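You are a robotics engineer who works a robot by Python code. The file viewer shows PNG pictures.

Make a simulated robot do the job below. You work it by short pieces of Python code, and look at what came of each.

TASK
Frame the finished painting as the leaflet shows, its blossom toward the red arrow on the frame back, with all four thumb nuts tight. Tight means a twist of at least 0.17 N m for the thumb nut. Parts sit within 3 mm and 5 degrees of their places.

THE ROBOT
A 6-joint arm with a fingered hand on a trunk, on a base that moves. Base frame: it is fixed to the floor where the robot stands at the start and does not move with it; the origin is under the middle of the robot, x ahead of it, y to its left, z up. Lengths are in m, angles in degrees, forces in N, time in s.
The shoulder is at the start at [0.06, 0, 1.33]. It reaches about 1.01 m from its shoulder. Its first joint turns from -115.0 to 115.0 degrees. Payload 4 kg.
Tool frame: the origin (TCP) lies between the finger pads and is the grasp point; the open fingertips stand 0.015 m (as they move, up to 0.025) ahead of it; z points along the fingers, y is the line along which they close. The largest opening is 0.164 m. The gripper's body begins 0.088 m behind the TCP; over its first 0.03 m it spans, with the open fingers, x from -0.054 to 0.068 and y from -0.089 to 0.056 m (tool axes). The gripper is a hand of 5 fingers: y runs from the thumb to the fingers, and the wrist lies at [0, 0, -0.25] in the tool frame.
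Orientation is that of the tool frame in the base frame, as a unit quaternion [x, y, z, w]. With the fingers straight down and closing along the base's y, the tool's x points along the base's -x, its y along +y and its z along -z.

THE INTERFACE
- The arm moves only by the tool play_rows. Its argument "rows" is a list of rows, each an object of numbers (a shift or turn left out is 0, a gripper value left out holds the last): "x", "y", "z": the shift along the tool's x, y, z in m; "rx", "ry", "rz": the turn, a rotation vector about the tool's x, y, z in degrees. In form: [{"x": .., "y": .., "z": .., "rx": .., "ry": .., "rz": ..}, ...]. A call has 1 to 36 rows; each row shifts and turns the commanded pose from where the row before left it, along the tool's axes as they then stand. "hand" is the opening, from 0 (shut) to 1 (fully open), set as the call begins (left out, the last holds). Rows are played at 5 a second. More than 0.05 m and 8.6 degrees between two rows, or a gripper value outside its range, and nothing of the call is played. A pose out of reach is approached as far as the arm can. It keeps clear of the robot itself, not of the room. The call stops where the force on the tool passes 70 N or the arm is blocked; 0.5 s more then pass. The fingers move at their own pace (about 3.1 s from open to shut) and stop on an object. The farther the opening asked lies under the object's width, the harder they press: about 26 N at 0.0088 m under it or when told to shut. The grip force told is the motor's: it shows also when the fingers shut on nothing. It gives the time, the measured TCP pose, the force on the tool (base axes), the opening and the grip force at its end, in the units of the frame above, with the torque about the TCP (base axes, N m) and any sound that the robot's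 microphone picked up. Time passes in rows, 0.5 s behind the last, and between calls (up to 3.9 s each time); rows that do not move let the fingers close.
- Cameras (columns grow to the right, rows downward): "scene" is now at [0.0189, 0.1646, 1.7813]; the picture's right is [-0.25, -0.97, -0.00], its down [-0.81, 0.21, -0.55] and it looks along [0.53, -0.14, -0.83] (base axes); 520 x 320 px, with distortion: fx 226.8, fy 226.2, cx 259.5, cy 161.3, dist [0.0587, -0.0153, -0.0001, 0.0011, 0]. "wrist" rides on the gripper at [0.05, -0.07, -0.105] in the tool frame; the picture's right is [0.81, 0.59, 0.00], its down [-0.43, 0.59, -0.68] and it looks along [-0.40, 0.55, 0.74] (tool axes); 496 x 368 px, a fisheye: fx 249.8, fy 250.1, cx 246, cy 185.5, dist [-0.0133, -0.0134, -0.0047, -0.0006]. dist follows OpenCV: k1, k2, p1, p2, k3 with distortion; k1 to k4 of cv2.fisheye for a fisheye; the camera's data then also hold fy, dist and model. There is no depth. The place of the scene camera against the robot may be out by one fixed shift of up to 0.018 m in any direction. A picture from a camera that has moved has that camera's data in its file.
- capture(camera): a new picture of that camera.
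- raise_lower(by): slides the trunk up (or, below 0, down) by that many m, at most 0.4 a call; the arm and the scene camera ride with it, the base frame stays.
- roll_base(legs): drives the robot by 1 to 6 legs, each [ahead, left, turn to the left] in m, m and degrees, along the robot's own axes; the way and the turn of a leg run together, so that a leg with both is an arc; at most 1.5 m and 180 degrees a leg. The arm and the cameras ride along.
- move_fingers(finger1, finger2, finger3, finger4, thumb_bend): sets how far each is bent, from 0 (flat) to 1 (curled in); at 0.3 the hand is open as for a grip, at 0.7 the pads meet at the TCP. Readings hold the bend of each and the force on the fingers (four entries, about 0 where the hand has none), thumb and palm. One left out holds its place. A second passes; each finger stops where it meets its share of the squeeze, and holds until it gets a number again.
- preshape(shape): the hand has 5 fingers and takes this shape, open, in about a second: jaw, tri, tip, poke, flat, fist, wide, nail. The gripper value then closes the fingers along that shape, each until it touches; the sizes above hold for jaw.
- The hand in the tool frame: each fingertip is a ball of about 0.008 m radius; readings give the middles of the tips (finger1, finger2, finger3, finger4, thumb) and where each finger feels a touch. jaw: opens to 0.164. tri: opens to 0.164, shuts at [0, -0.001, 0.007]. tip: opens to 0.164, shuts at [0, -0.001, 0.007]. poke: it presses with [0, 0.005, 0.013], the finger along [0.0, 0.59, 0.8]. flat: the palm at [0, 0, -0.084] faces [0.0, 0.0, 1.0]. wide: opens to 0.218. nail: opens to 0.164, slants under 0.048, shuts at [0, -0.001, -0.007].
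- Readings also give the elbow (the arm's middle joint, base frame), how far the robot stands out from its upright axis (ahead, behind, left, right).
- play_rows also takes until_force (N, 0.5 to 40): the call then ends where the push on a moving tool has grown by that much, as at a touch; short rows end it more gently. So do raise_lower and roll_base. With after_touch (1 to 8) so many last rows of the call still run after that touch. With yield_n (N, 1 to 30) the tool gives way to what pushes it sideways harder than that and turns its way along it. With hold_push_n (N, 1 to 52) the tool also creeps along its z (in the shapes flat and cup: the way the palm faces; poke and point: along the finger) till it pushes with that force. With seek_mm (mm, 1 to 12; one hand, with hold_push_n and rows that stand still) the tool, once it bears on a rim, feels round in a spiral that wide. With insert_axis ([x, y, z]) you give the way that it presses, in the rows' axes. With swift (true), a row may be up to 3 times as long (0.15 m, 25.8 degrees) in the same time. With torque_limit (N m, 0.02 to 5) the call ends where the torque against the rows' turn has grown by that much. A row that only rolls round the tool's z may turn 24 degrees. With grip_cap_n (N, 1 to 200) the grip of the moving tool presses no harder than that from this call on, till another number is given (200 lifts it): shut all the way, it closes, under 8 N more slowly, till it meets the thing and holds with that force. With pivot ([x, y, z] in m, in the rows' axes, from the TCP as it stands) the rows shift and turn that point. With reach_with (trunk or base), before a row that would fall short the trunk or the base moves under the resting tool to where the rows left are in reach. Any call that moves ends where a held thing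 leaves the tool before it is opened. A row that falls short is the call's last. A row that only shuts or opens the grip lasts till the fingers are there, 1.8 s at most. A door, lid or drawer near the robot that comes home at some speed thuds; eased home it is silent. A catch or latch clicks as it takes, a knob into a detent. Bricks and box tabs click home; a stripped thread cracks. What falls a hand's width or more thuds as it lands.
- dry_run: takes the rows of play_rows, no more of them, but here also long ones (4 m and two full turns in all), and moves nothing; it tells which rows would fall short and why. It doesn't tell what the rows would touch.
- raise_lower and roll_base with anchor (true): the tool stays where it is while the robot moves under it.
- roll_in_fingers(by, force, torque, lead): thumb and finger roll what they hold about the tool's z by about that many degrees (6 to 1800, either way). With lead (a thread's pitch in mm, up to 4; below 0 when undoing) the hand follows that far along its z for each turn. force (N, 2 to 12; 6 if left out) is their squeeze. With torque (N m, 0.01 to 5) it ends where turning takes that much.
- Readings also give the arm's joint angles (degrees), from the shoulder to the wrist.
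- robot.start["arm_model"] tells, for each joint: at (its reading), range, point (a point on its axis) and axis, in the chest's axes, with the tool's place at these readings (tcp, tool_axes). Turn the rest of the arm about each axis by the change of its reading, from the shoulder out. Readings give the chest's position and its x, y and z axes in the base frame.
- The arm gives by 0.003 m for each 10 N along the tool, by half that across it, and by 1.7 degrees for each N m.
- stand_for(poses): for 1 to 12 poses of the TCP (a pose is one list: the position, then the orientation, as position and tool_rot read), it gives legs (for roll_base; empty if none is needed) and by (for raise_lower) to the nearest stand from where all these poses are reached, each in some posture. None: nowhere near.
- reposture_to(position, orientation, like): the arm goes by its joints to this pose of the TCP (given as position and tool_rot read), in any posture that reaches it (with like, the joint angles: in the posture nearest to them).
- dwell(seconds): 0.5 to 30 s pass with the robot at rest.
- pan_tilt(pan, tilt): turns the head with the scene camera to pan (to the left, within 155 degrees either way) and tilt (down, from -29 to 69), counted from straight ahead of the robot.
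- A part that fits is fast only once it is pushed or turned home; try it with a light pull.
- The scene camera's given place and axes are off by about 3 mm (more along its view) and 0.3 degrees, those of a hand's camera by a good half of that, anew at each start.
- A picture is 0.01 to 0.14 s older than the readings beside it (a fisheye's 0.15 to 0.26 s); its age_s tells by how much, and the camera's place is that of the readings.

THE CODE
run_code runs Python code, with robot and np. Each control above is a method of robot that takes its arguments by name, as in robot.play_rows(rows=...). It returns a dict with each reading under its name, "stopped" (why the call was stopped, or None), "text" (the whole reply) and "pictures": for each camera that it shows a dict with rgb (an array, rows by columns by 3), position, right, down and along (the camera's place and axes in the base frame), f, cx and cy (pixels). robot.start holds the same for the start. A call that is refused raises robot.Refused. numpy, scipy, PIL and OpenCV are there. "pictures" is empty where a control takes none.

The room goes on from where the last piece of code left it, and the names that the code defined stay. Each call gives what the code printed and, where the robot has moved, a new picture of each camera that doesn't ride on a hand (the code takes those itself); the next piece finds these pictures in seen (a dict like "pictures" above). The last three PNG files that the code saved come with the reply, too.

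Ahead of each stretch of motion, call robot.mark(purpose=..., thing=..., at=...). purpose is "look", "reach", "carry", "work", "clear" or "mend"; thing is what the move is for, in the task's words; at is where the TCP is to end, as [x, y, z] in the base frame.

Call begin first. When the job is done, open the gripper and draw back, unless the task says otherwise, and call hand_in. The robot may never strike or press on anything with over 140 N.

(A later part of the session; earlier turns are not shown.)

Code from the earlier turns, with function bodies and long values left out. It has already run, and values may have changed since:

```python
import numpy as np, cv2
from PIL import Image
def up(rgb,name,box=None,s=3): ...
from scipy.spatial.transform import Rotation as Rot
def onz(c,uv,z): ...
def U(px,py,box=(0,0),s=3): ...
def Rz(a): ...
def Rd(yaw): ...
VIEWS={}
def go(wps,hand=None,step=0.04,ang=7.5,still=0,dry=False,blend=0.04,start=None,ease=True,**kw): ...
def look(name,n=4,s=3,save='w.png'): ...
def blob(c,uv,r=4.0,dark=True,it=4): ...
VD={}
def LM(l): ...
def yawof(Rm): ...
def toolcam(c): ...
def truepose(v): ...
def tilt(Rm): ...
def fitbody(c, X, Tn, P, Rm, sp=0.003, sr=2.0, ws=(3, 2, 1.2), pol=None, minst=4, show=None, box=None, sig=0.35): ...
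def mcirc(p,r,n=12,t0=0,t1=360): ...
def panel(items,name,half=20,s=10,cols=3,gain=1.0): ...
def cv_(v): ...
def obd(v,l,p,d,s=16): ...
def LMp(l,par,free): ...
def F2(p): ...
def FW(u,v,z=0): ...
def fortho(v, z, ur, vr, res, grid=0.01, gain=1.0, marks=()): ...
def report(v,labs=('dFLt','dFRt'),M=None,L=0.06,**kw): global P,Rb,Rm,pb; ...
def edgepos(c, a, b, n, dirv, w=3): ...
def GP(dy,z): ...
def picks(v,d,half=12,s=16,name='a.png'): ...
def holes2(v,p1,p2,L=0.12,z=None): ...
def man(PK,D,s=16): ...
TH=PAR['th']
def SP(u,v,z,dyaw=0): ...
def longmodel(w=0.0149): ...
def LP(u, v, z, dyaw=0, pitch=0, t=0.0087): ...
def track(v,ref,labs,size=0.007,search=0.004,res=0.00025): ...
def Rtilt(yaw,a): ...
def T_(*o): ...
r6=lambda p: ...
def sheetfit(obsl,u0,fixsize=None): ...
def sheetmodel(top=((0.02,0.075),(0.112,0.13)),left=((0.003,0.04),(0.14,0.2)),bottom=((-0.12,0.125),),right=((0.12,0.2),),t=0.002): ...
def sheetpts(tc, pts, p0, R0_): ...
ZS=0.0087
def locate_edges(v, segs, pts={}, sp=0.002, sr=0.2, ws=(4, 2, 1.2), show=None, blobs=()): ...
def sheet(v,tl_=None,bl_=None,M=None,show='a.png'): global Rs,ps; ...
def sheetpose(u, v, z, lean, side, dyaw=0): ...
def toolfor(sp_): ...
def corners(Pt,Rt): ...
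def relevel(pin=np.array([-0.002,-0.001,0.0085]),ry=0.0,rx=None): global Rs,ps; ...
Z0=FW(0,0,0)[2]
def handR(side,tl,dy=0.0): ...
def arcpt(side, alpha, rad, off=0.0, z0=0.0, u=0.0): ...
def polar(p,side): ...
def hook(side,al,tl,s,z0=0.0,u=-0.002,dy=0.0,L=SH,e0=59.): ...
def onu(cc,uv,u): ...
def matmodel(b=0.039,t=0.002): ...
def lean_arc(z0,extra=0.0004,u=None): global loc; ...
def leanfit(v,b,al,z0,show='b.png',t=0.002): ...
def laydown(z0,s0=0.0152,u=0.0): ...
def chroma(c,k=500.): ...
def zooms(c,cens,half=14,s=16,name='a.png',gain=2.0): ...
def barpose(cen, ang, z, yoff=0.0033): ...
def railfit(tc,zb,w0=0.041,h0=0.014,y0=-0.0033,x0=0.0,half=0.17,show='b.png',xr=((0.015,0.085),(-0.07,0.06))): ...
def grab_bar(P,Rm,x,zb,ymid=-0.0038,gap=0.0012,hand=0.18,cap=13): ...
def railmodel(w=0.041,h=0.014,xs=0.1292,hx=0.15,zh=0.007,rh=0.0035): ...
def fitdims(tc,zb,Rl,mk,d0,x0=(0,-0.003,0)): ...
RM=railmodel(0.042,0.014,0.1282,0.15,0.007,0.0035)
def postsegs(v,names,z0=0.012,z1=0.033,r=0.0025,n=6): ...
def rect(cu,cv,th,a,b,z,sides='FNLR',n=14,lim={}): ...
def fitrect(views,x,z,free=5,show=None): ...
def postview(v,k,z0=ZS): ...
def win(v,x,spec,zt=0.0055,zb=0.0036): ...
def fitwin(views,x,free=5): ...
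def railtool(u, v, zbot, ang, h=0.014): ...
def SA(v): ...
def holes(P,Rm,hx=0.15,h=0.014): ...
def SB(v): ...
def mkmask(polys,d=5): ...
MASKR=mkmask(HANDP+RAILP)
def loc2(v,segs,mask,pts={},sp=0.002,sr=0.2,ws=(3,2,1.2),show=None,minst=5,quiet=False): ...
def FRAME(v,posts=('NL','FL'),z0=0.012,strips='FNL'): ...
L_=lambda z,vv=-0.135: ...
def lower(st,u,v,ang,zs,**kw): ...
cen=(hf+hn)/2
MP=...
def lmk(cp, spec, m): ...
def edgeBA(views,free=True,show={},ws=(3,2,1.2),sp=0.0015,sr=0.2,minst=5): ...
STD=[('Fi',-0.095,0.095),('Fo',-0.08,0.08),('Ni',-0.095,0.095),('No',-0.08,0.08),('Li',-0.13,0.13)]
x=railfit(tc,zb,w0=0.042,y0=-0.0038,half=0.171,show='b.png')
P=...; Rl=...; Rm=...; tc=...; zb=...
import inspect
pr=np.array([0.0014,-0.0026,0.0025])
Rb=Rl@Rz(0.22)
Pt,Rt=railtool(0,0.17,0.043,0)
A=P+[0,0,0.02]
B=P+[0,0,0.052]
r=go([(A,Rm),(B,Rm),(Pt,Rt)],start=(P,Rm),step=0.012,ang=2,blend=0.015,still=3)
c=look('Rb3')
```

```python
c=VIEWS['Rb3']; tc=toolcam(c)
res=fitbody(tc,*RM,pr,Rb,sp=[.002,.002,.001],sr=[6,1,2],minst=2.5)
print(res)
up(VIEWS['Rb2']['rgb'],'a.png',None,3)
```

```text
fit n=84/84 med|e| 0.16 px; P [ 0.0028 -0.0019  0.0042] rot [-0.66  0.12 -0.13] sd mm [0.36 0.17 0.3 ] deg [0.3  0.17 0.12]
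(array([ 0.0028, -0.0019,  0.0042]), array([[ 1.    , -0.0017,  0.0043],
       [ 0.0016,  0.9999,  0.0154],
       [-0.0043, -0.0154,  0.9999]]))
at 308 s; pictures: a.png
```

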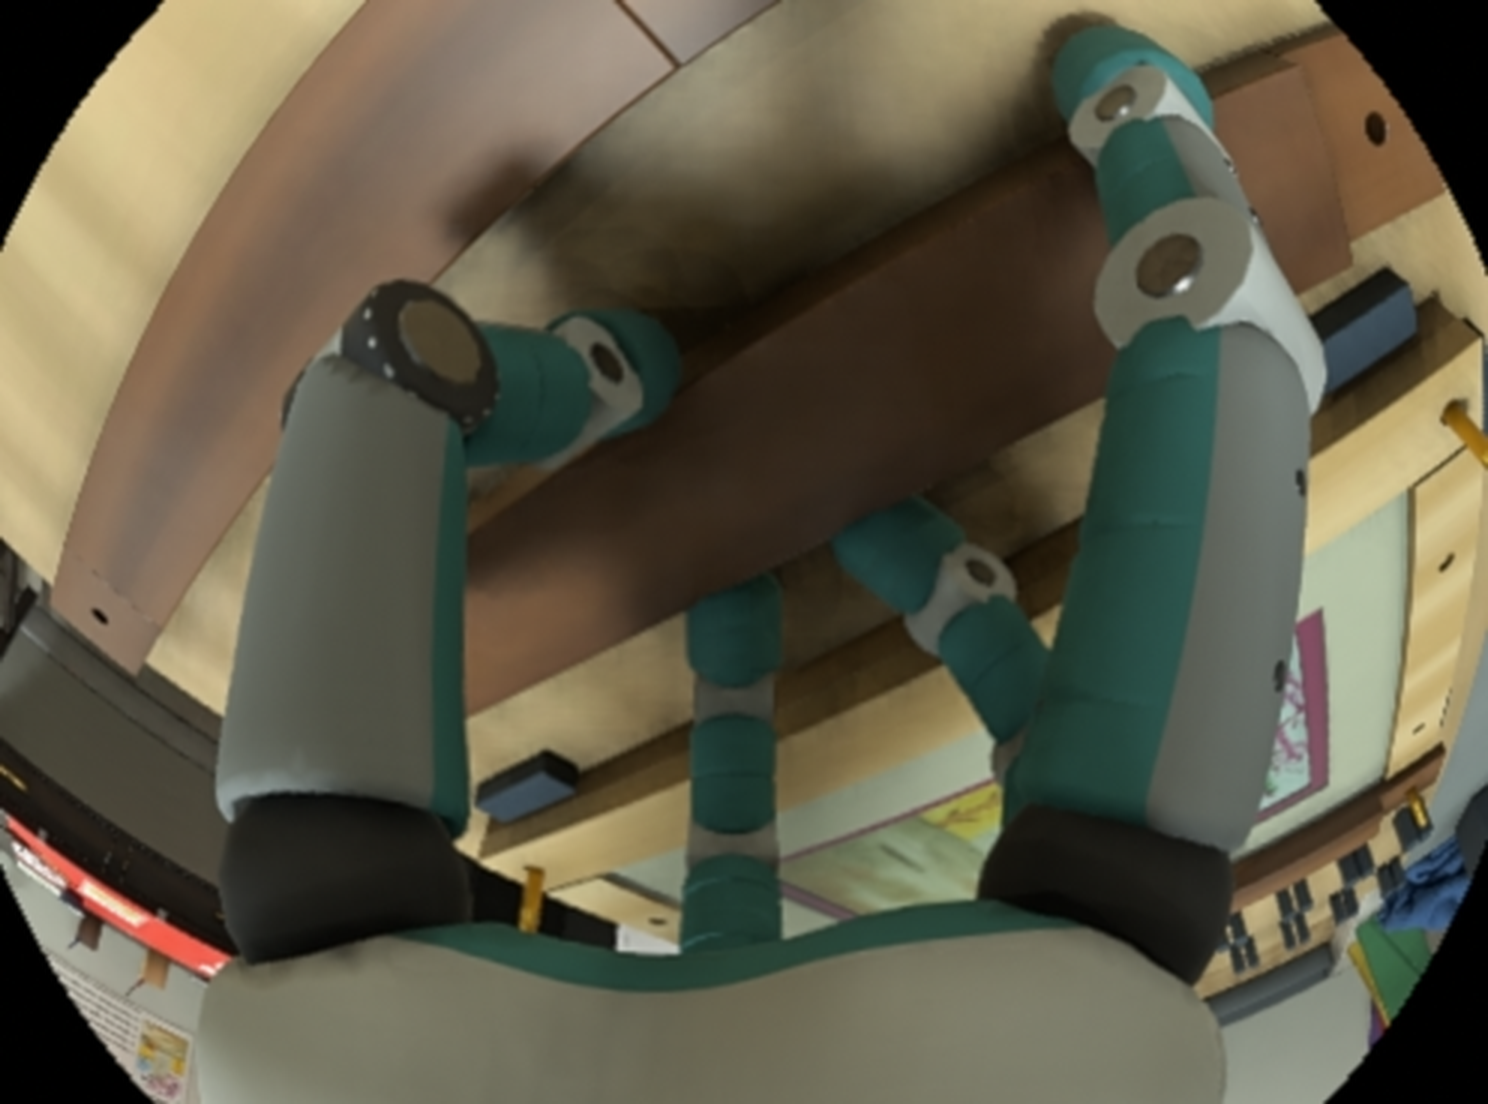

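```python
print(MP, STD)
spec=dict(win='FNLR',strips=STD,posts={'NL':ZS,'FL':ZS,'FR':0.016,'NR':0.016})
P,Rm=edgeBA({'Rb3':(spec,MASKR)},free=False,show={'Rb3':'b.png'})
print(holes(P,Rm))
```

```text
{'wu': np.float64(0.0004320572528879288), 'wv': np.float64(0.0023150194856224483), 'wt': np.float64(-0.1241432044264127), 'wa': np.float64(0.10262371925172782), 'wb': np.float64(0.07341556065348367), 'wzt': np.float64(0.006226352544531357), 'zs': np.float64(0.00848027207676313), 'sw': np.float64(0.015043602042740162), 'pr': np.float64(0.0028461660154939852), 'ph': np.float64(0.036112776758833016), 'Fo': np.float64(0.00043761794717056405), 'Fa': np.float64(-0.006783935675840261), 'No': np.float64(-0.0014112453110220894), 'Na': np.float64(-0.20930038035260123), 'Lo': np.float64(0.0005150003688420856), 'La': np.float64(-0.1718251956846596), 'Ro': np.float64(-0.00024275526500585305), 'Ra': np.float64(-0.10703522499509713)} [('Fi', -0.095, 0.095), ('Fo', -0.08, 0.08), ('Ni', -0.095, 0.095), ('No', -0.08, 0.08), ('Li', -0.13, 0.13)]
Rb3 n 126 {'Fi': 0.14, 'Fo': 0.28, 'Li': 0.94, 'Ni': 0.22, 'No': 0.14, 'pFL': 0.89, 'pFR': 0.96, 'pNR': 0.18, 'tFL': 0.09, 'tFR': 0.99, 'wL': 0.19, 'wN': 0.2, 'wR': 0.25}
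   vd [-0.7  0.3 -0.2] [0.14 0.18 0.06] sd [0.71 0.24 0.39] pose [-0.002   0.167   0.0608] yaw-TH -179.58 [-0.09  0.37]
[[ 149.3  170.    43.7]
 [-150.7  169.    45. ]]
at 308 s; pictures: b.png
```

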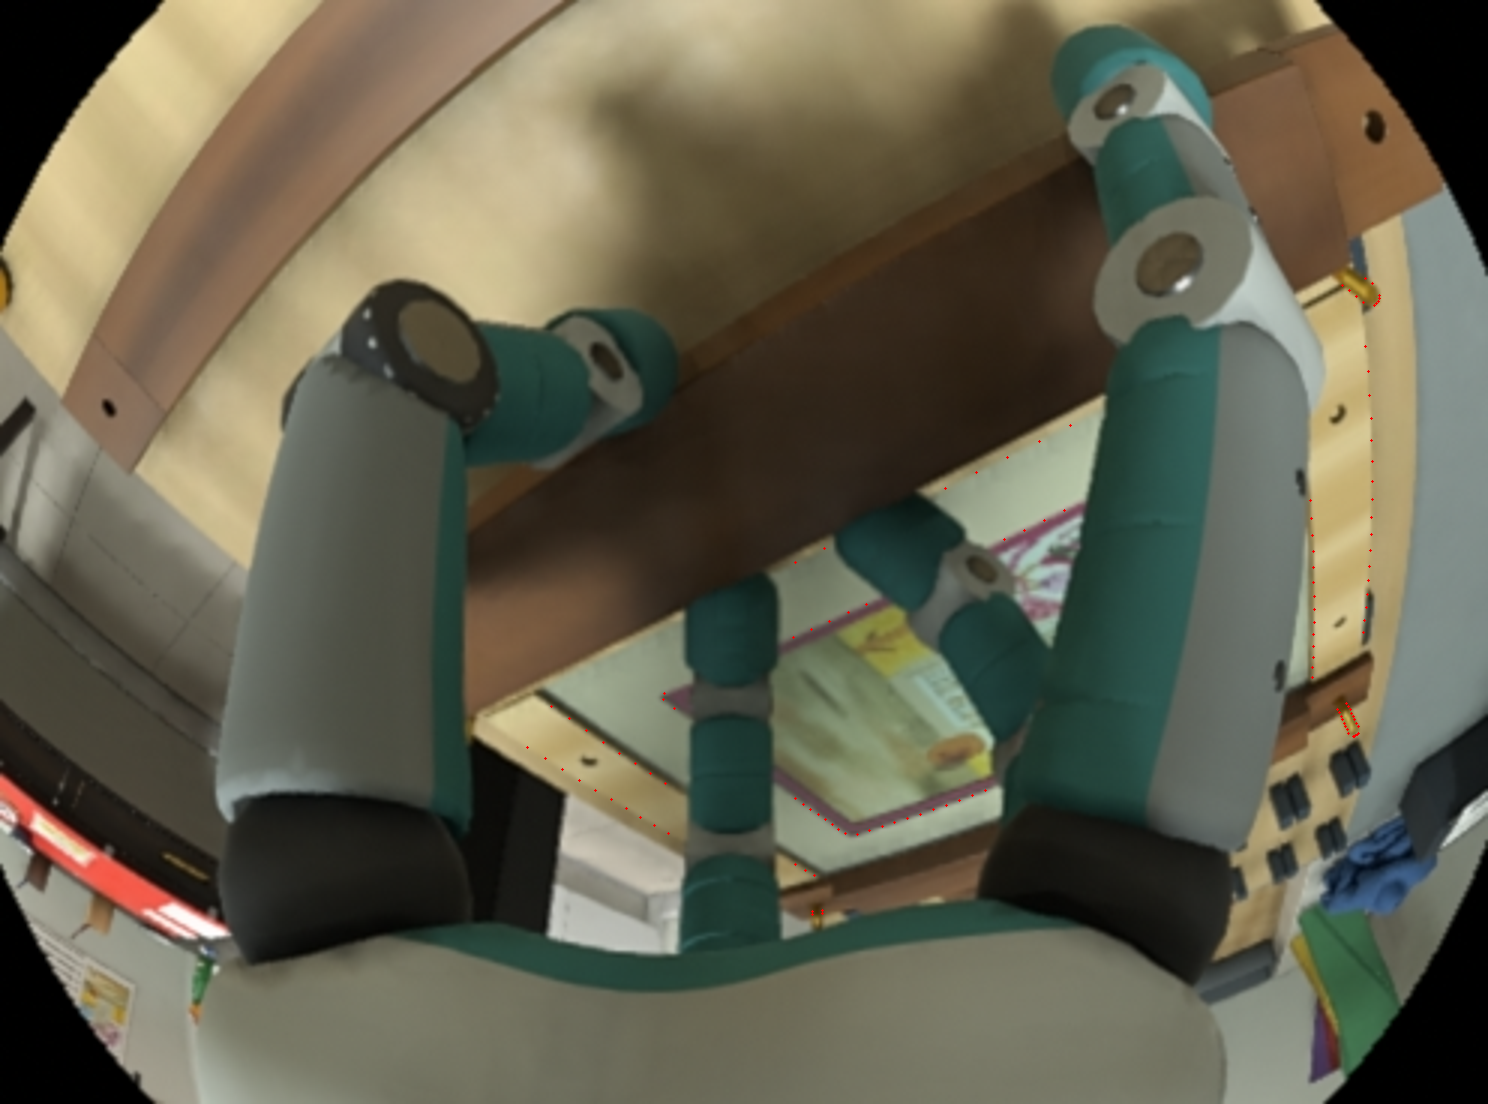

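```python
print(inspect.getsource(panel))
panel([postview('Rb3','FL'),postview('Rb3','FR',0.016),postview('Rb3','NR',0.016),postview('Rb2','FL'),postview('Rb2','NL')])
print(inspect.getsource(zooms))
```

```text
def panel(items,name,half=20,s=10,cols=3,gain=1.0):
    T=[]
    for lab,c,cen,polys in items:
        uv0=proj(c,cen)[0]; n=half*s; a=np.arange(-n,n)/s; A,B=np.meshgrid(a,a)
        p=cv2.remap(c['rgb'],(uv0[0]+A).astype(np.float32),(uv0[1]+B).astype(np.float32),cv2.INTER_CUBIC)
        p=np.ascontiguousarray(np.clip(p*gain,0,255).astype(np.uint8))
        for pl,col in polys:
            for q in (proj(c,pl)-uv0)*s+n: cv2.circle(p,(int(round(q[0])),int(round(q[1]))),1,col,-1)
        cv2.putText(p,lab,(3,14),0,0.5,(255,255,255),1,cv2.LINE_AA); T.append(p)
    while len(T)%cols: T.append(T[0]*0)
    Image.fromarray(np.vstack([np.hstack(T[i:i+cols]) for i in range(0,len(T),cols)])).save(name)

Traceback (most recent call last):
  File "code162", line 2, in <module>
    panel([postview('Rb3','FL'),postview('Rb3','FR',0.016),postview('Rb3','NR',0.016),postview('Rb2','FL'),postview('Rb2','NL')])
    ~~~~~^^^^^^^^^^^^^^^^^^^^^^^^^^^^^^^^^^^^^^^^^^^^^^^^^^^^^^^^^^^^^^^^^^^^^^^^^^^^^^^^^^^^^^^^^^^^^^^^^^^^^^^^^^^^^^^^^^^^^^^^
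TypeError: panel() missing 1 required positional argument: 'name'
at 308 s; pictures: none, as the robot has not moved
```

```python
panel([postview('Rb3','FL'),postview('Rb3','FR',0.016),postview('Rb3','NR',0.016),postview('Rb2','FL'),postview('Rb2','NL')],'a.png')
```

```text
at 308 s; pictures: a.png
```

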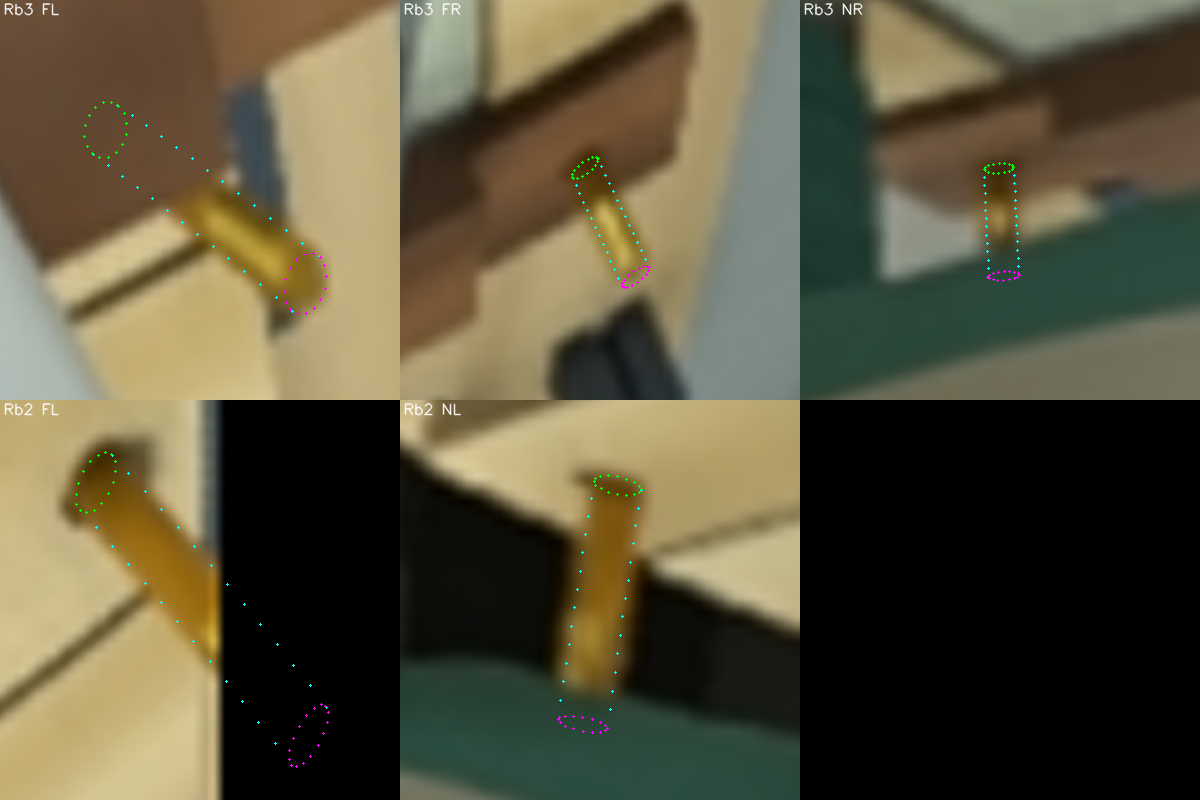

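```python
Pt,Rt=railtool(0,0.12,0.0400,0)
A=railtool(0,0.128,0.043,0)[0]
r=go([(A,Rt),(Pt,Rt)],start=(P,Rm),step=0.012,ang=1,blend=0.004,still=3)
c=look('Rb4')
spec=dict(win='FNLR',strips=STD[:4],posts={'FR':0.016,'NR':0.016})
P,Rm=edgeBA({'Rb4':(spec,MASKR)},free=False,show={'Rb4':'b.png'})
print(holes(P,Rm))
```

```text
t=309.6 P [0.5987, 0.0543, 0.937] z [ 0.006  0.    -1.   ] y [ 0.152 -0.988  0.   ] F [0.3, 0.1, -0.9] T [0.0, -0.01, -0.04] w 0.0444 g 12.5 stop None
   > mean force: [-0.05, 0.0, -0.97]
   > touch: [[0.0896, -0.023, 0.0034], [0.0176, 0.0177, 0.0069], [-0.0171, 0.0179, 0.0063], [-0.0909, -0.0245, 0.0031], [0.0, -0.0238, 0.0064]]
   > joints allow a turn about the tool's z of: [50.0, -290.0]
   cam-TCP [0.5983 0.0543 0.9379] err mm [ 0.7 -0.1 -1.2] deg [-0.19 -0.55  0.28]
Rb4 n 86 {'Fi': 0.15, 'Fo': 0.13, 'Ni': 0.15, 'No': 0.11, 'pFR': 0.99, 'tFR': 0.1, 'wN': 0.14, 'wR': 0.09}
   vd [-0.4  1.6  1. ] [ 0.08  0.05 -0.26] sd [0.74 0.76 0.5 ] pose [-0.0013  0.1192  0.0563] yaw-TH -179.76 [ 0.1  -0.35]
[[ 150.3  121.8   41. ]
 [-149.7  121.7   38.5]]
at 310 s; pictures: scene, w.png, b.png
```

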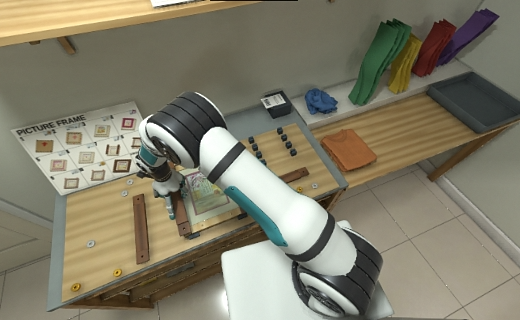

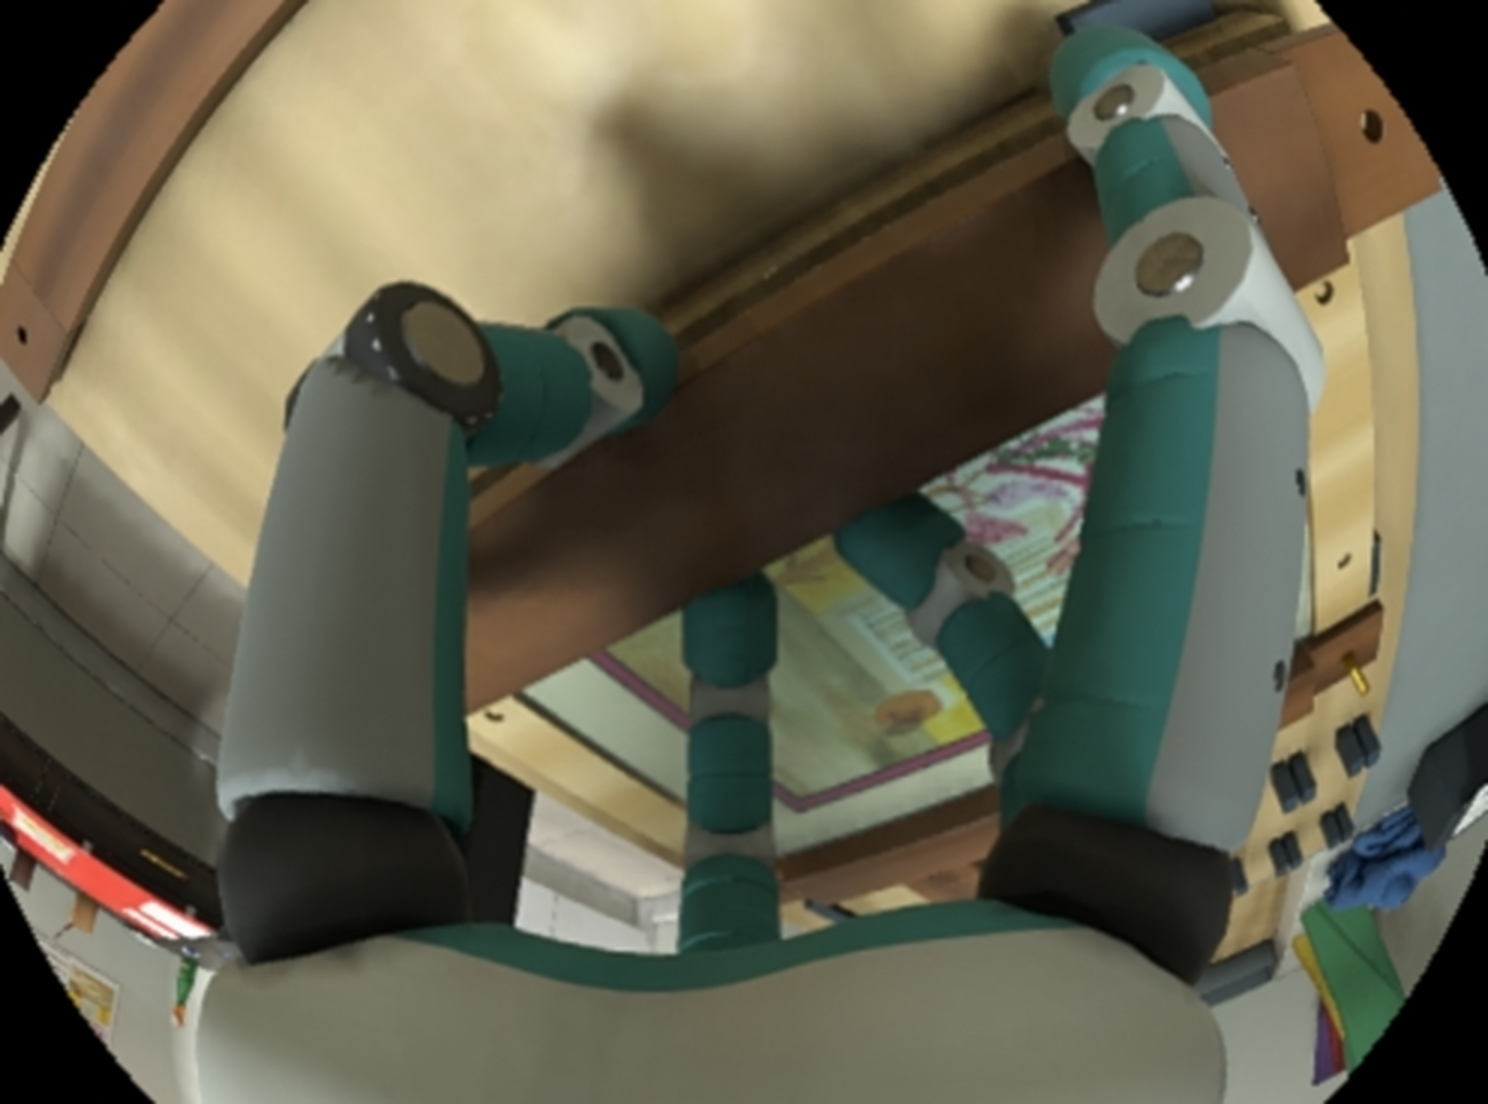

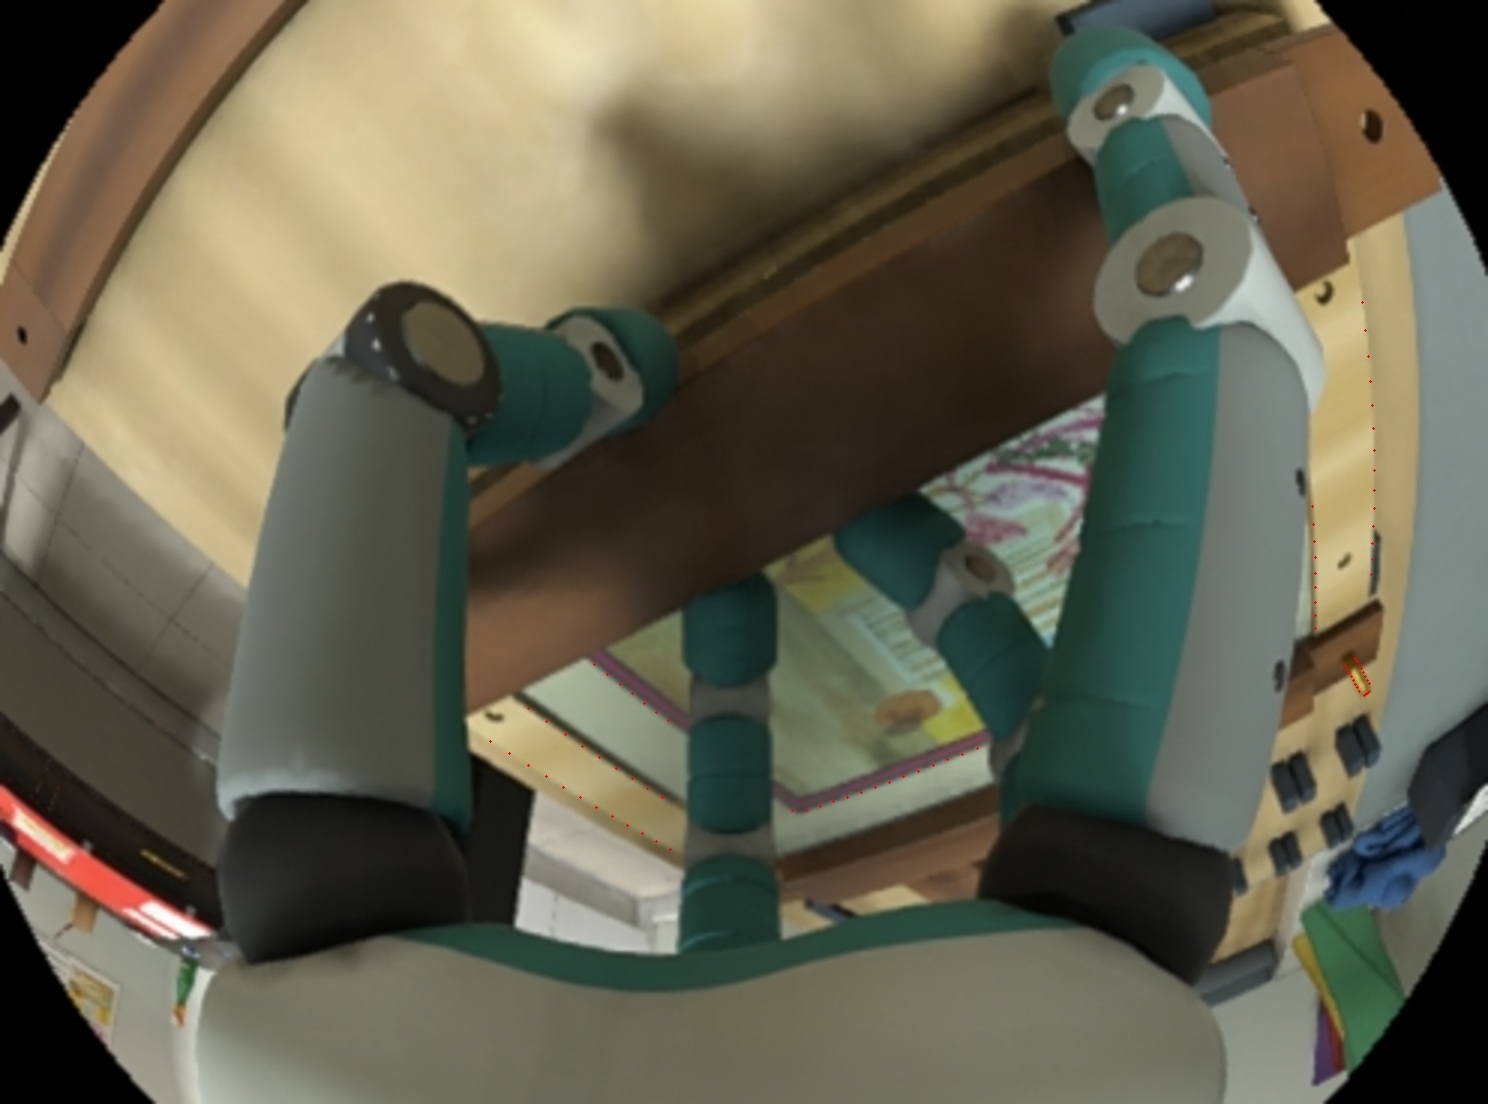

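```python
x3=fitdims(toolcam(VIEWS['Rb3']),zb,Rl,lambda w,xs,zh,rh:railmodel(w,0.014,xs,0.15,zh,rh),(0.0419,0.1286,0.007,0.0035),x0=(0.0016,-0.0026,0.0038))
x4=fitdims(toolcam(VIEWS['Rb4']),zb,Rl,lambda w,xs,zh,rh:railmodel(w,0.014,xs,0.15,zh,rh),(0.0419,0.1286,0.007,0.0035),x0=(0.0016,-0.0026,0.0038))
RM2=railmodel(0.0419,0.014,0.1286,0.15,0.007,0.0035)
for v in ('Rb2','Rb3','Rb4'):
    fitbody(toolcam(VIEWS[v]),*RM2,np.array([0.0016,-0.0026,0.0023]),Rb,sp=[.002,.002,.001],sr=[3,1,2],minst=2.5)
```

```text
zb 16.3 med 0.154 cost 27.8 [ 1.57 -2.87] 0.18 [ 41.41 128.39   7.02   3.43]
zb 16.3 med 0.195 cost 28.5 [ 0.75 -3.25] 0.16 [ 41.51 128.6    6.8    3.33]
fit n=82/84 med|e| 0.12 px; P [ 0.0022 -0.002   0.0035] rot [-1.23  0.13 -0.11] sd mm [0.34 0.2  0.36] deg [0.32 0.18 0.13]
fit n=83/84 med|e| 0.15 px; P [ 0.0021 -0.0021  0.0038] rot [-0.33  0.24 -0.2 ] sd mm [0.35 0.17 0.31] deg [0.3  0.18 0.12]
fit n=83/84 med|e| 0.16 px; P [ 0.002  -0.0029  0.0031] rot [-0.47 -0.28  0.13] sd mm [0.34 0.16 0.3 ] deg [0.28 0.16 0.11]
at 310 s; pictures: none, as the robot has not moved
```

```python
pts3=[(1337,413),(1340,623),(589,761)]; pts4=[(1324,293),(1344,561),(493,715)]
c3,c4=cv_('Rb3'),cv_('Rb4')
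for a,b in zip(pts3,pts4):
    ua=blob(c3,U(*a),3.0); ub=blob(c4,U(*b),3.0)
    print((F2(onz(c3,ua,Z0+ZS))*1e3).round(1),(F2(onz(c4,ub,Z0+ZS))*1e3).round(1))
A=fortho('Rb3',0.002,(-0.18,0.18),(-0.15,0.13),0.0004); B=fortho('Rb4',0.002,(-0.18,0.18),(-0.15,0.13),0.0004)
print(type(A),np.array(A).shape)
Image.fromarray(np.hstack([np.array(A),np.array(B)])).save('a.png')
```

```text
[150.6  59.3   8.7] [150.7  58.5   8.7]
[150.1 -59.1   8.7] [150.1 -60.3   8.7]
[-151.5   59.     8.7] [-151.4   60.6    8.7]
<class 'numpy.ndarray'> (900, 700, 3)
at 310 s; pictures: a.png
```

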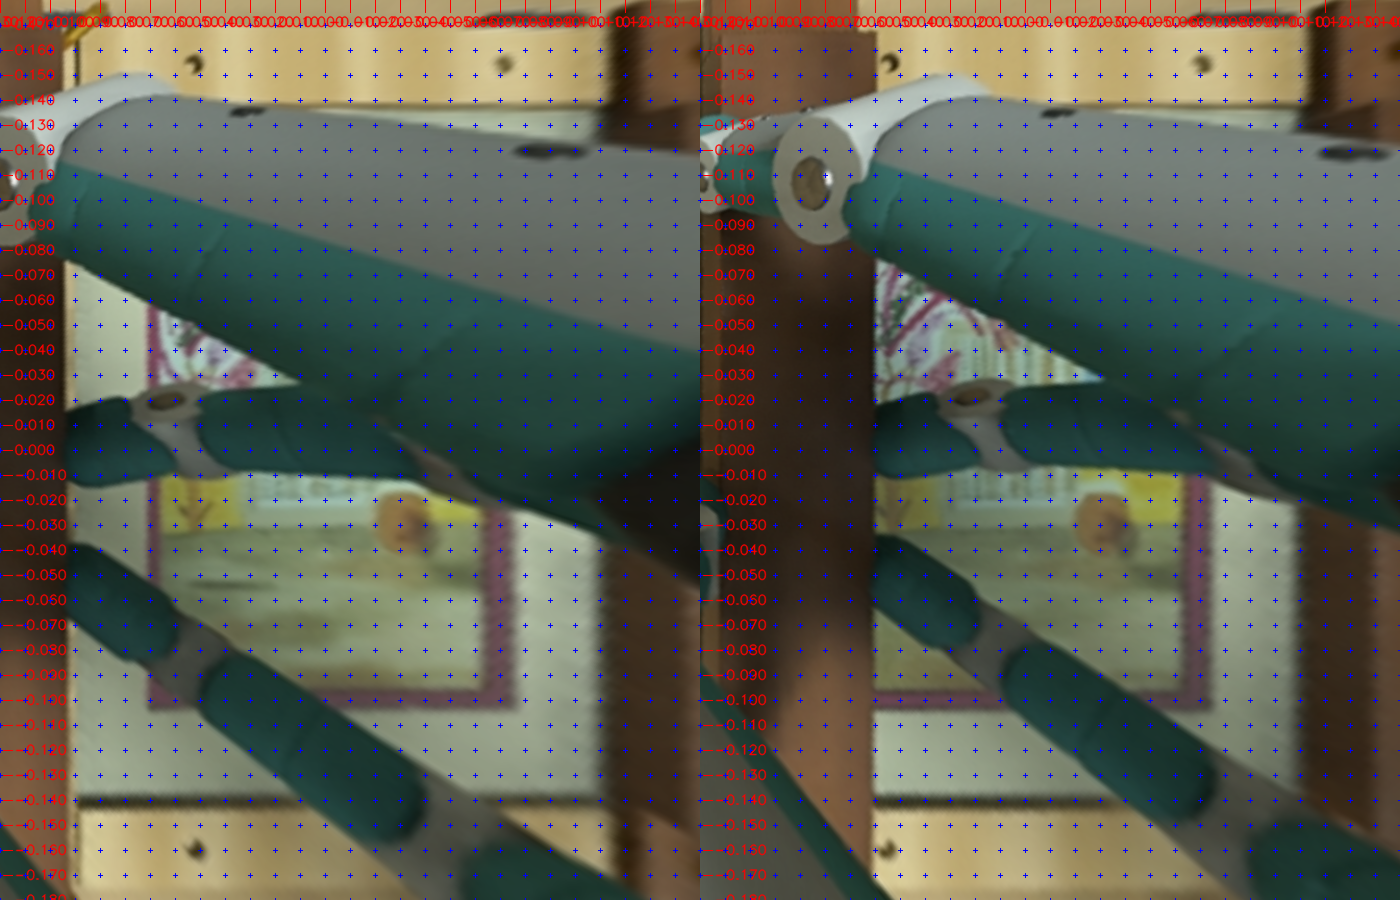

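```python
pts2=[(1445,562),(1420,728),(657,921)]
c2=cv_('Rb2')
for a in pts2: print((F2(onz(c2,blob(c2,U(*a),3.0),Z0+ZS))*1e3).round(1))
print(VD['Rb2'],VD['Rb3'],VD['Rb4'])
panel([(v+str(i),cv_(v),FW(*p,ZS),[(mcirc(FW(*p,ZS),0.0035,16)[0],(0,255,0))]) for v in ('Rb2','Rb3','Rb4') for i,p in enumerate([(0.15,0.06),(0.15,-0.06),(-0.15,0.06)])],'a.png',half=12,s=14)
```

```text
[150.3  59.2   8.7]
[149.8 -59.6   8.7]
[-150.8   59.7    8.7]
[-0.      0.0018 -0.002  -0.0007  0.0026 -0.0032] [-0.0007  0.0003 -0.0002  0.0024  0.0031  0.0011] [-0.0004  0.0016  0.001   0.0014  0.0008 -0.0046]
at 310 s; pictures: a.png
```

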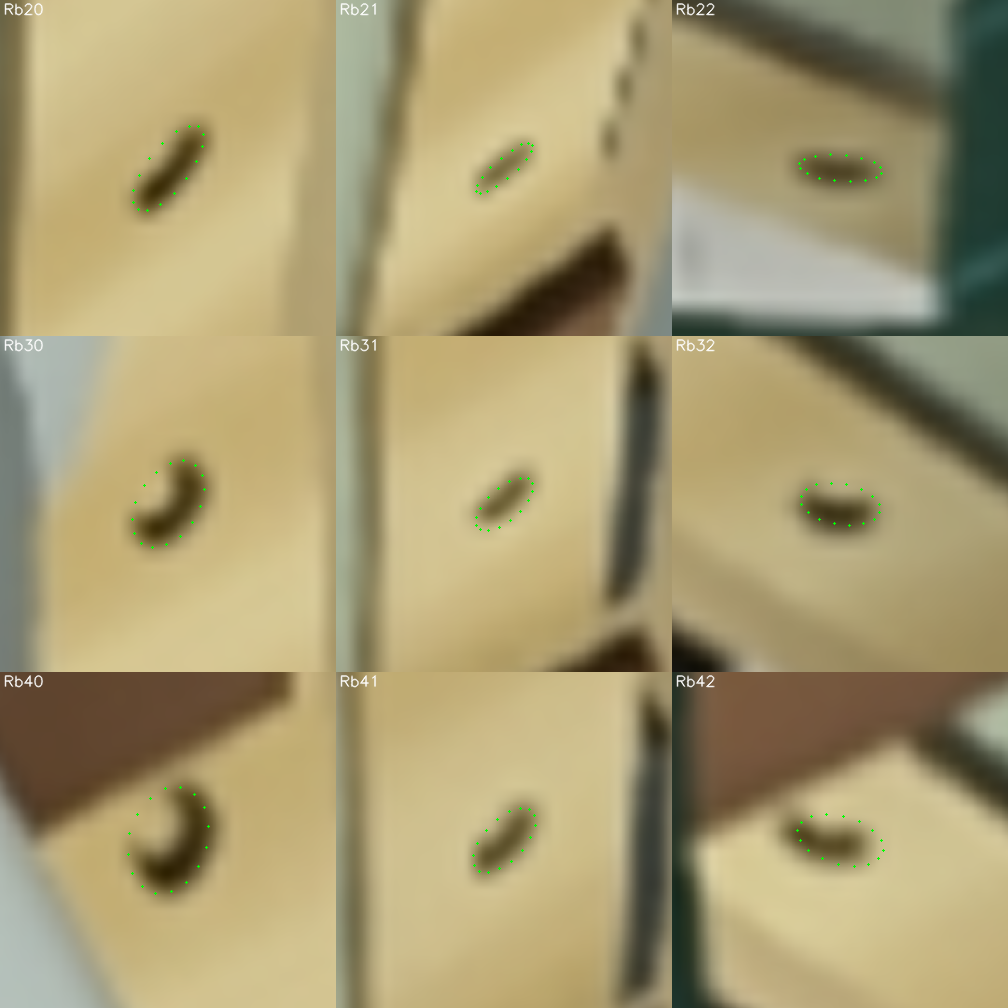

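```python
PEG={'a':(0.1507,0.0591),'b':(0.1501,-0.0594),'c':(-0.1515,0.0592)}
pts={k:(FW(*PEG[k],ZS),np.array(blob(VIEWS['Rb4'],U(*b),3.0))) for k,b in zip('abc',pts4)}
m=MP
segs=[((-0.098,m['wv']-m['wb']+0.0002,m['wzt']-0.0019),(0.098,m['wv']-m['wb']-0.0002,m['wzt']-0.0019),10),((0.15+m['sw']+m['Fo'],-0.08,m['zs']),(0.15+m['sw']+m['Fo'],0.08,m['zs']),6)]
VD['Rb4']=np.zeros(6)
P,Rm=loc2('Rb4',segs,MASKR,pts,sp=0.0012,sr=0.2)
pr_old,Rb_old=pr.copy(),Rb.copy()
f2=fitbody(toolcam(VIEWS['Rb2']),*RM2,np.array([0.0016,-0.0026,0.0023]),Rb,sp=[.002,.002,.001],sr=[3,1,2],minst=2.5)
f4=fitbody(toolcam(VIEWS['Rb4']),*RM2,np.array([0.0016,-0.0026,0.0023]),Rb,sp=[.002,.002,.001],sr=[3,1,2],minst=2.5)
# change since the grasp
pr=np.array([0.0016,-0.0026,0.0023])+(f4[0]-f2[0]); Rb=f4[1]@f2[1].T@(Rl@Rz(0.22))
print(pr,np.degrees(Rot.from_matrix(Rb).as_rotvec()))
print(holes(P,Rm))
pr,Rb=f4; print(holes(P,Rm))
pr=np.array([x4[0],x4[1],zb-0.014]); Rb=Rl@Rz(np.degrees(x4[2])); print(holes(P,Rm))
```

```text
Rb4 n 9/9 med 0.15 px {'a': [0.1, -0.2], 'b': [-0.1, 0.1], 'c': [0.0, 0.2]} vd [-0.4  1.   0.8] [ 0.12  0.15 -0.03] sd [0.82 0.45 0.54]
  by edge {0: -0.19, 1: 0.01}
  pose [-0.0013  0.1186  0.056 ] yaw-TH -179.52 tilt [ 0.14 -0.25]
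fit n=82/84 med|e| 0.12 px; P [ 0.0022 -0.002   0.0035] rot [-1.23  0.13 -0.11] sd mm [0.34 0.2  0.36] deg [0.32 0.18 0.13]
fit n=83/84 med|e| 0.16 px; P [ 0.002  -0.0029  0.0031] rot [-0.47 -0.28  0.13] sd mm [0.34 0.16 0.3 ] deg [0.28 0.16 0.11]
[ 0.0014 -0.0035  0.0019] [ 0.5354 -0.2882  0.4627]
[[ 150.1  122.3   40.1]
 [-149.9  122.2   40.2]]
[[ 150.8  121.6   39.2]
 [-149.2  121.    38.7]]
[[ 149.6  122.6   40.8]
 [-150.4  121.    38.8]]
at 310 s; pictures: none, as the robot has not moved
```

```python
pr=np.array([0.0014,-0.0031,0.0022]); Rb=Rot.from_rotvec(np.radians([0.2,-0.15,0.3])).as_matrix()
print(holes(P,Rm))
zs=[0.0392,0.0385,0.0378,0.037,0.036,0.035,0.034,0.033,0.032,0.031]
r=lower((P,Rm),0,0.12,0,zs,until_force=3,still=2)
print(r['bend'],r['fingertips'],r['finger forces'])
c=look('Rb5')
f5=fitbody(toolcam(c),*RM2,pr,Rb,sp=[.002,.002,.001],sr=[3,1,2],minst=2.5)
```

```text
[[ 150.1  122.2   40.2]
 [-149.9  121.3   39.5]]
t=312.2 P [0.5985, 0.0535, 0.9302] z [ 0.004  0.002 -1.   ] y [ 0.144 -0.99  -0.002] F [0.3, 0.5, -1.3] T [0.03, 0.02, 0.01] w 0.0445 g 12.6 stop None
   > mean force: [-0.22, -0.07, -1.21]
   > touch: [[0.0887, -0.0242, 0.0031], [0.0166, 0.0173, 0.0061], [-0.0173, 0.0181, 0.0066], [-0.091, -0.0256, 0.0026], [-0.0003, -0.024, 0.0066]]
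   > joints allow a turn about the tool's z of: [50.0, -290.0]
   cam-TCP [0.5988 0.0519 0.9293] yaw -171.80
[0.26, 0.6, 0.6, 0.25, 0.59] [[0.0902, -0.0313, 0.0043], [0.0168, 0.0229, 0.0061], [-0.0168, 0.0232, 0.0061], [-0.0913, -0.0308, 0.0043], [-0.0006, -0.0291, 0.0058]] [1.5, 7.8, 8.0, 1.6, 12.4, 0.0]
fit n=83/84 med|e| 0.13 px; P [ 0.0021 -0.003   0.0033] rot [-0.92  0.04 -0.04] sd mm [0.35 0.19 0.34] deg [0.3  0.17 0.11]
at 312 s; pictures: scene, w.png
```

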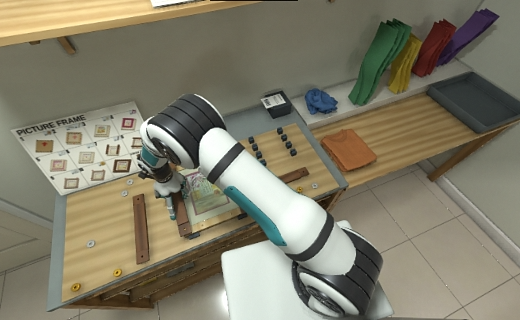

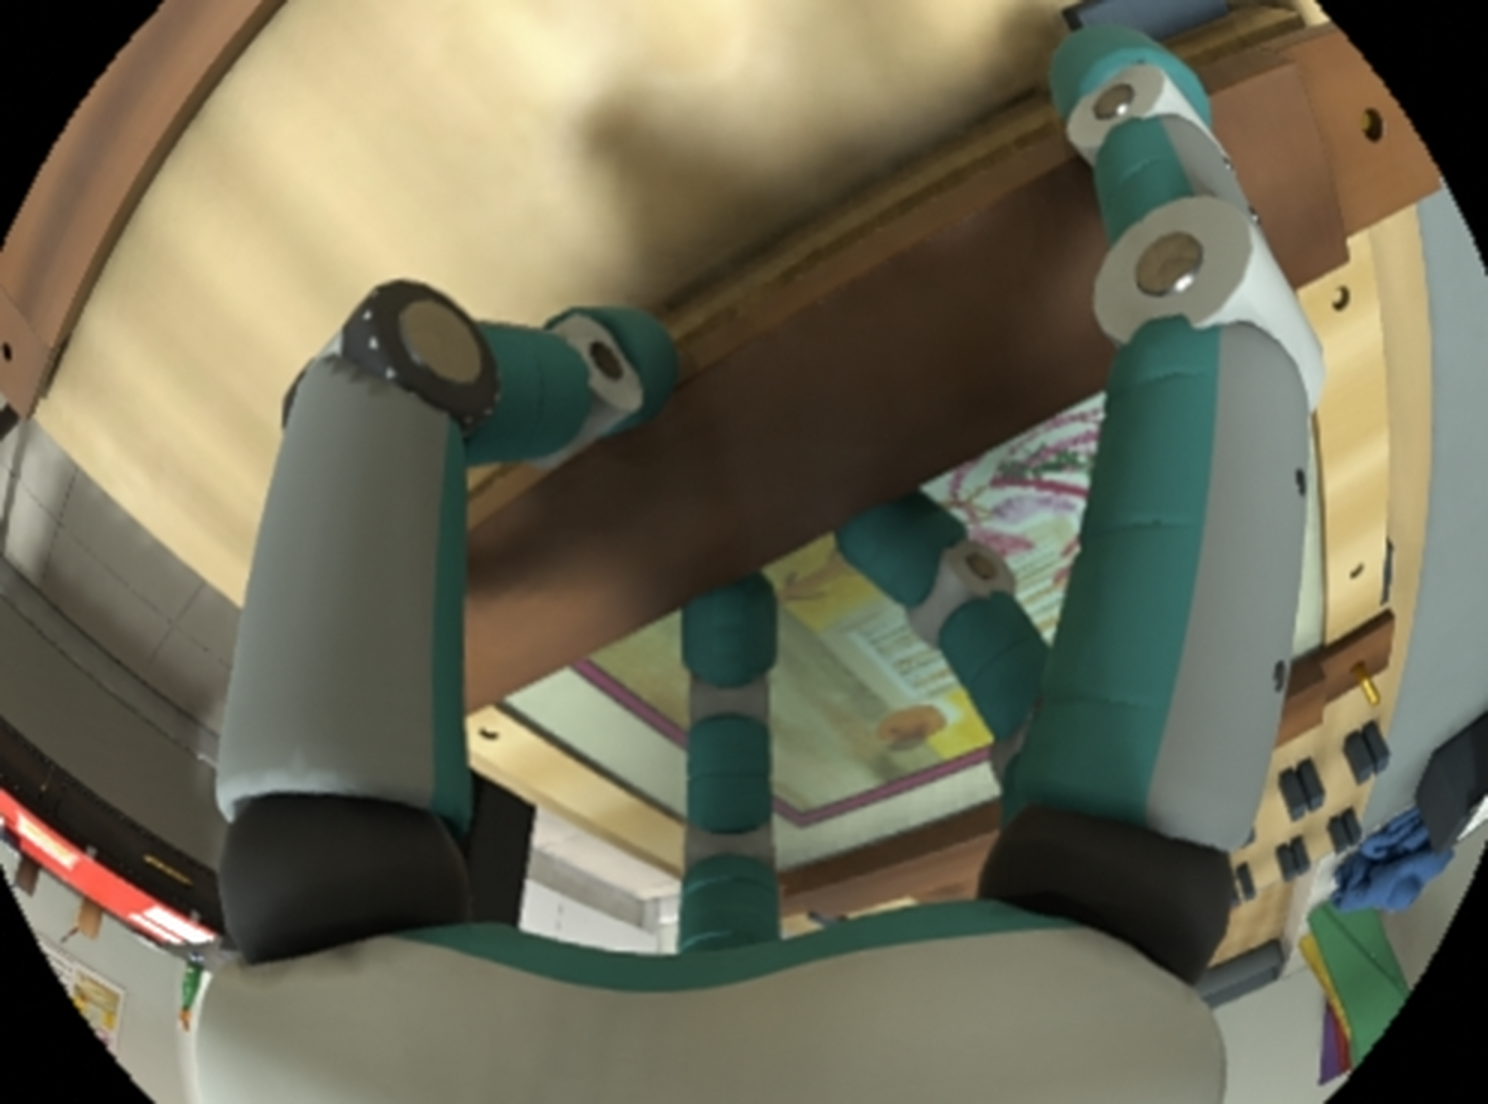

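```python
st=railtool(0,0.12,0.031,0)
zs=[0.029,0.026,0.023,0.020,0.017,0.014,0.012,0.011,0.010,0.009,0.008,0.007,0.006]
r=lower(st,0,0.12,0,zs,until_force=3,still=2)
print(r['bend'],r['fingertips'],r['finger forces'])
c=look('Rb6')
f6=fitbody(toolcam(c),*RM2,pr,Rb,sp=[.002,.002,.001],sr=[3,1,2],minst=2.5)
spec=dict(win='FNLR',strips=STD[:4],posts={'FR':0.016,'NR':0.016})
P,Rm=edgeBA({'Rb6':(spec,MASKR)},free=False); print(holes(P,Rm))
```

```text
t=315.4 P [0.5974, 0.0533, 0.9075] z [ 0.004  0.004 -1.   ] y [ 0.144 -0.99  -0.004] F [0.4, -0.4, 0.6] T [0.03, 0.0, 0.04] w 0.0449 g 13.1 stop stopped in row 14: the force on the tool changed by as much as was asked; the commanded pose now lies on the row's line, as far along as the tool got
   > touch: [[0.0889, -0.024, 0.0038], [0.0176, 0.0186, 0.006], [-0.0172, 0.0181, 0.0064], [-0.09, -0.024, 0.0031], [-0.0003, -0.0238, 0.0062]]
   > joints allow a turn about the tool's z of: [50.0, -290.0]
   > stopped in row 14: the force on the tool changed by as much as was asked; the commanded pose now lies on the row's line, as far along as the tool got
   cam-TCP [0.5996 0.053  0.907 ] yaw -171.85
[0.26, 0.6, 0.6, 0.25, 0.59] [[0.0902, -0.0313, 0.0043], [0.0168, 0.0229, 0.0061], [-0.0168, 0.0232, 0.0061], [-0.0913, -0.0308, 0.0043], [-0.0006, -0.0291, 0.0058]] [1.6, 7.9, 8.3, 1.8, 12.6, 0.1]
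fit n=83/84 med|e| 0.18 px; P [ 0.0011 -0.0036  0.0019] rot [ 0.37 -0.31 -0.1 ] sd mm [0.4  0.2  0.36] deg [0.34 0.17 0.12]
Rb6 n 115 {'Fi': 0.13, 'Fo': 0.17, 'Ni': 0.36, 'No': 1.14, 'pFR': 0.65, 'tFR': 0.72, 'wL': 0.17, 'wN': 0.09, 'wR': 0.13}
   vd [-2.3  0.7  0.5] [ 0.13 -0.1   0.03] sd [0.64 0.22 0.33] pose [-0.0016  0.1169  0.0247] yaw-TH -180.08 [ 0.16 -0.45]
[[ 149.9  119.     9.4]
 [-150.1  121.     7.7]]
at 315 s; pictures: scene, w.png
```

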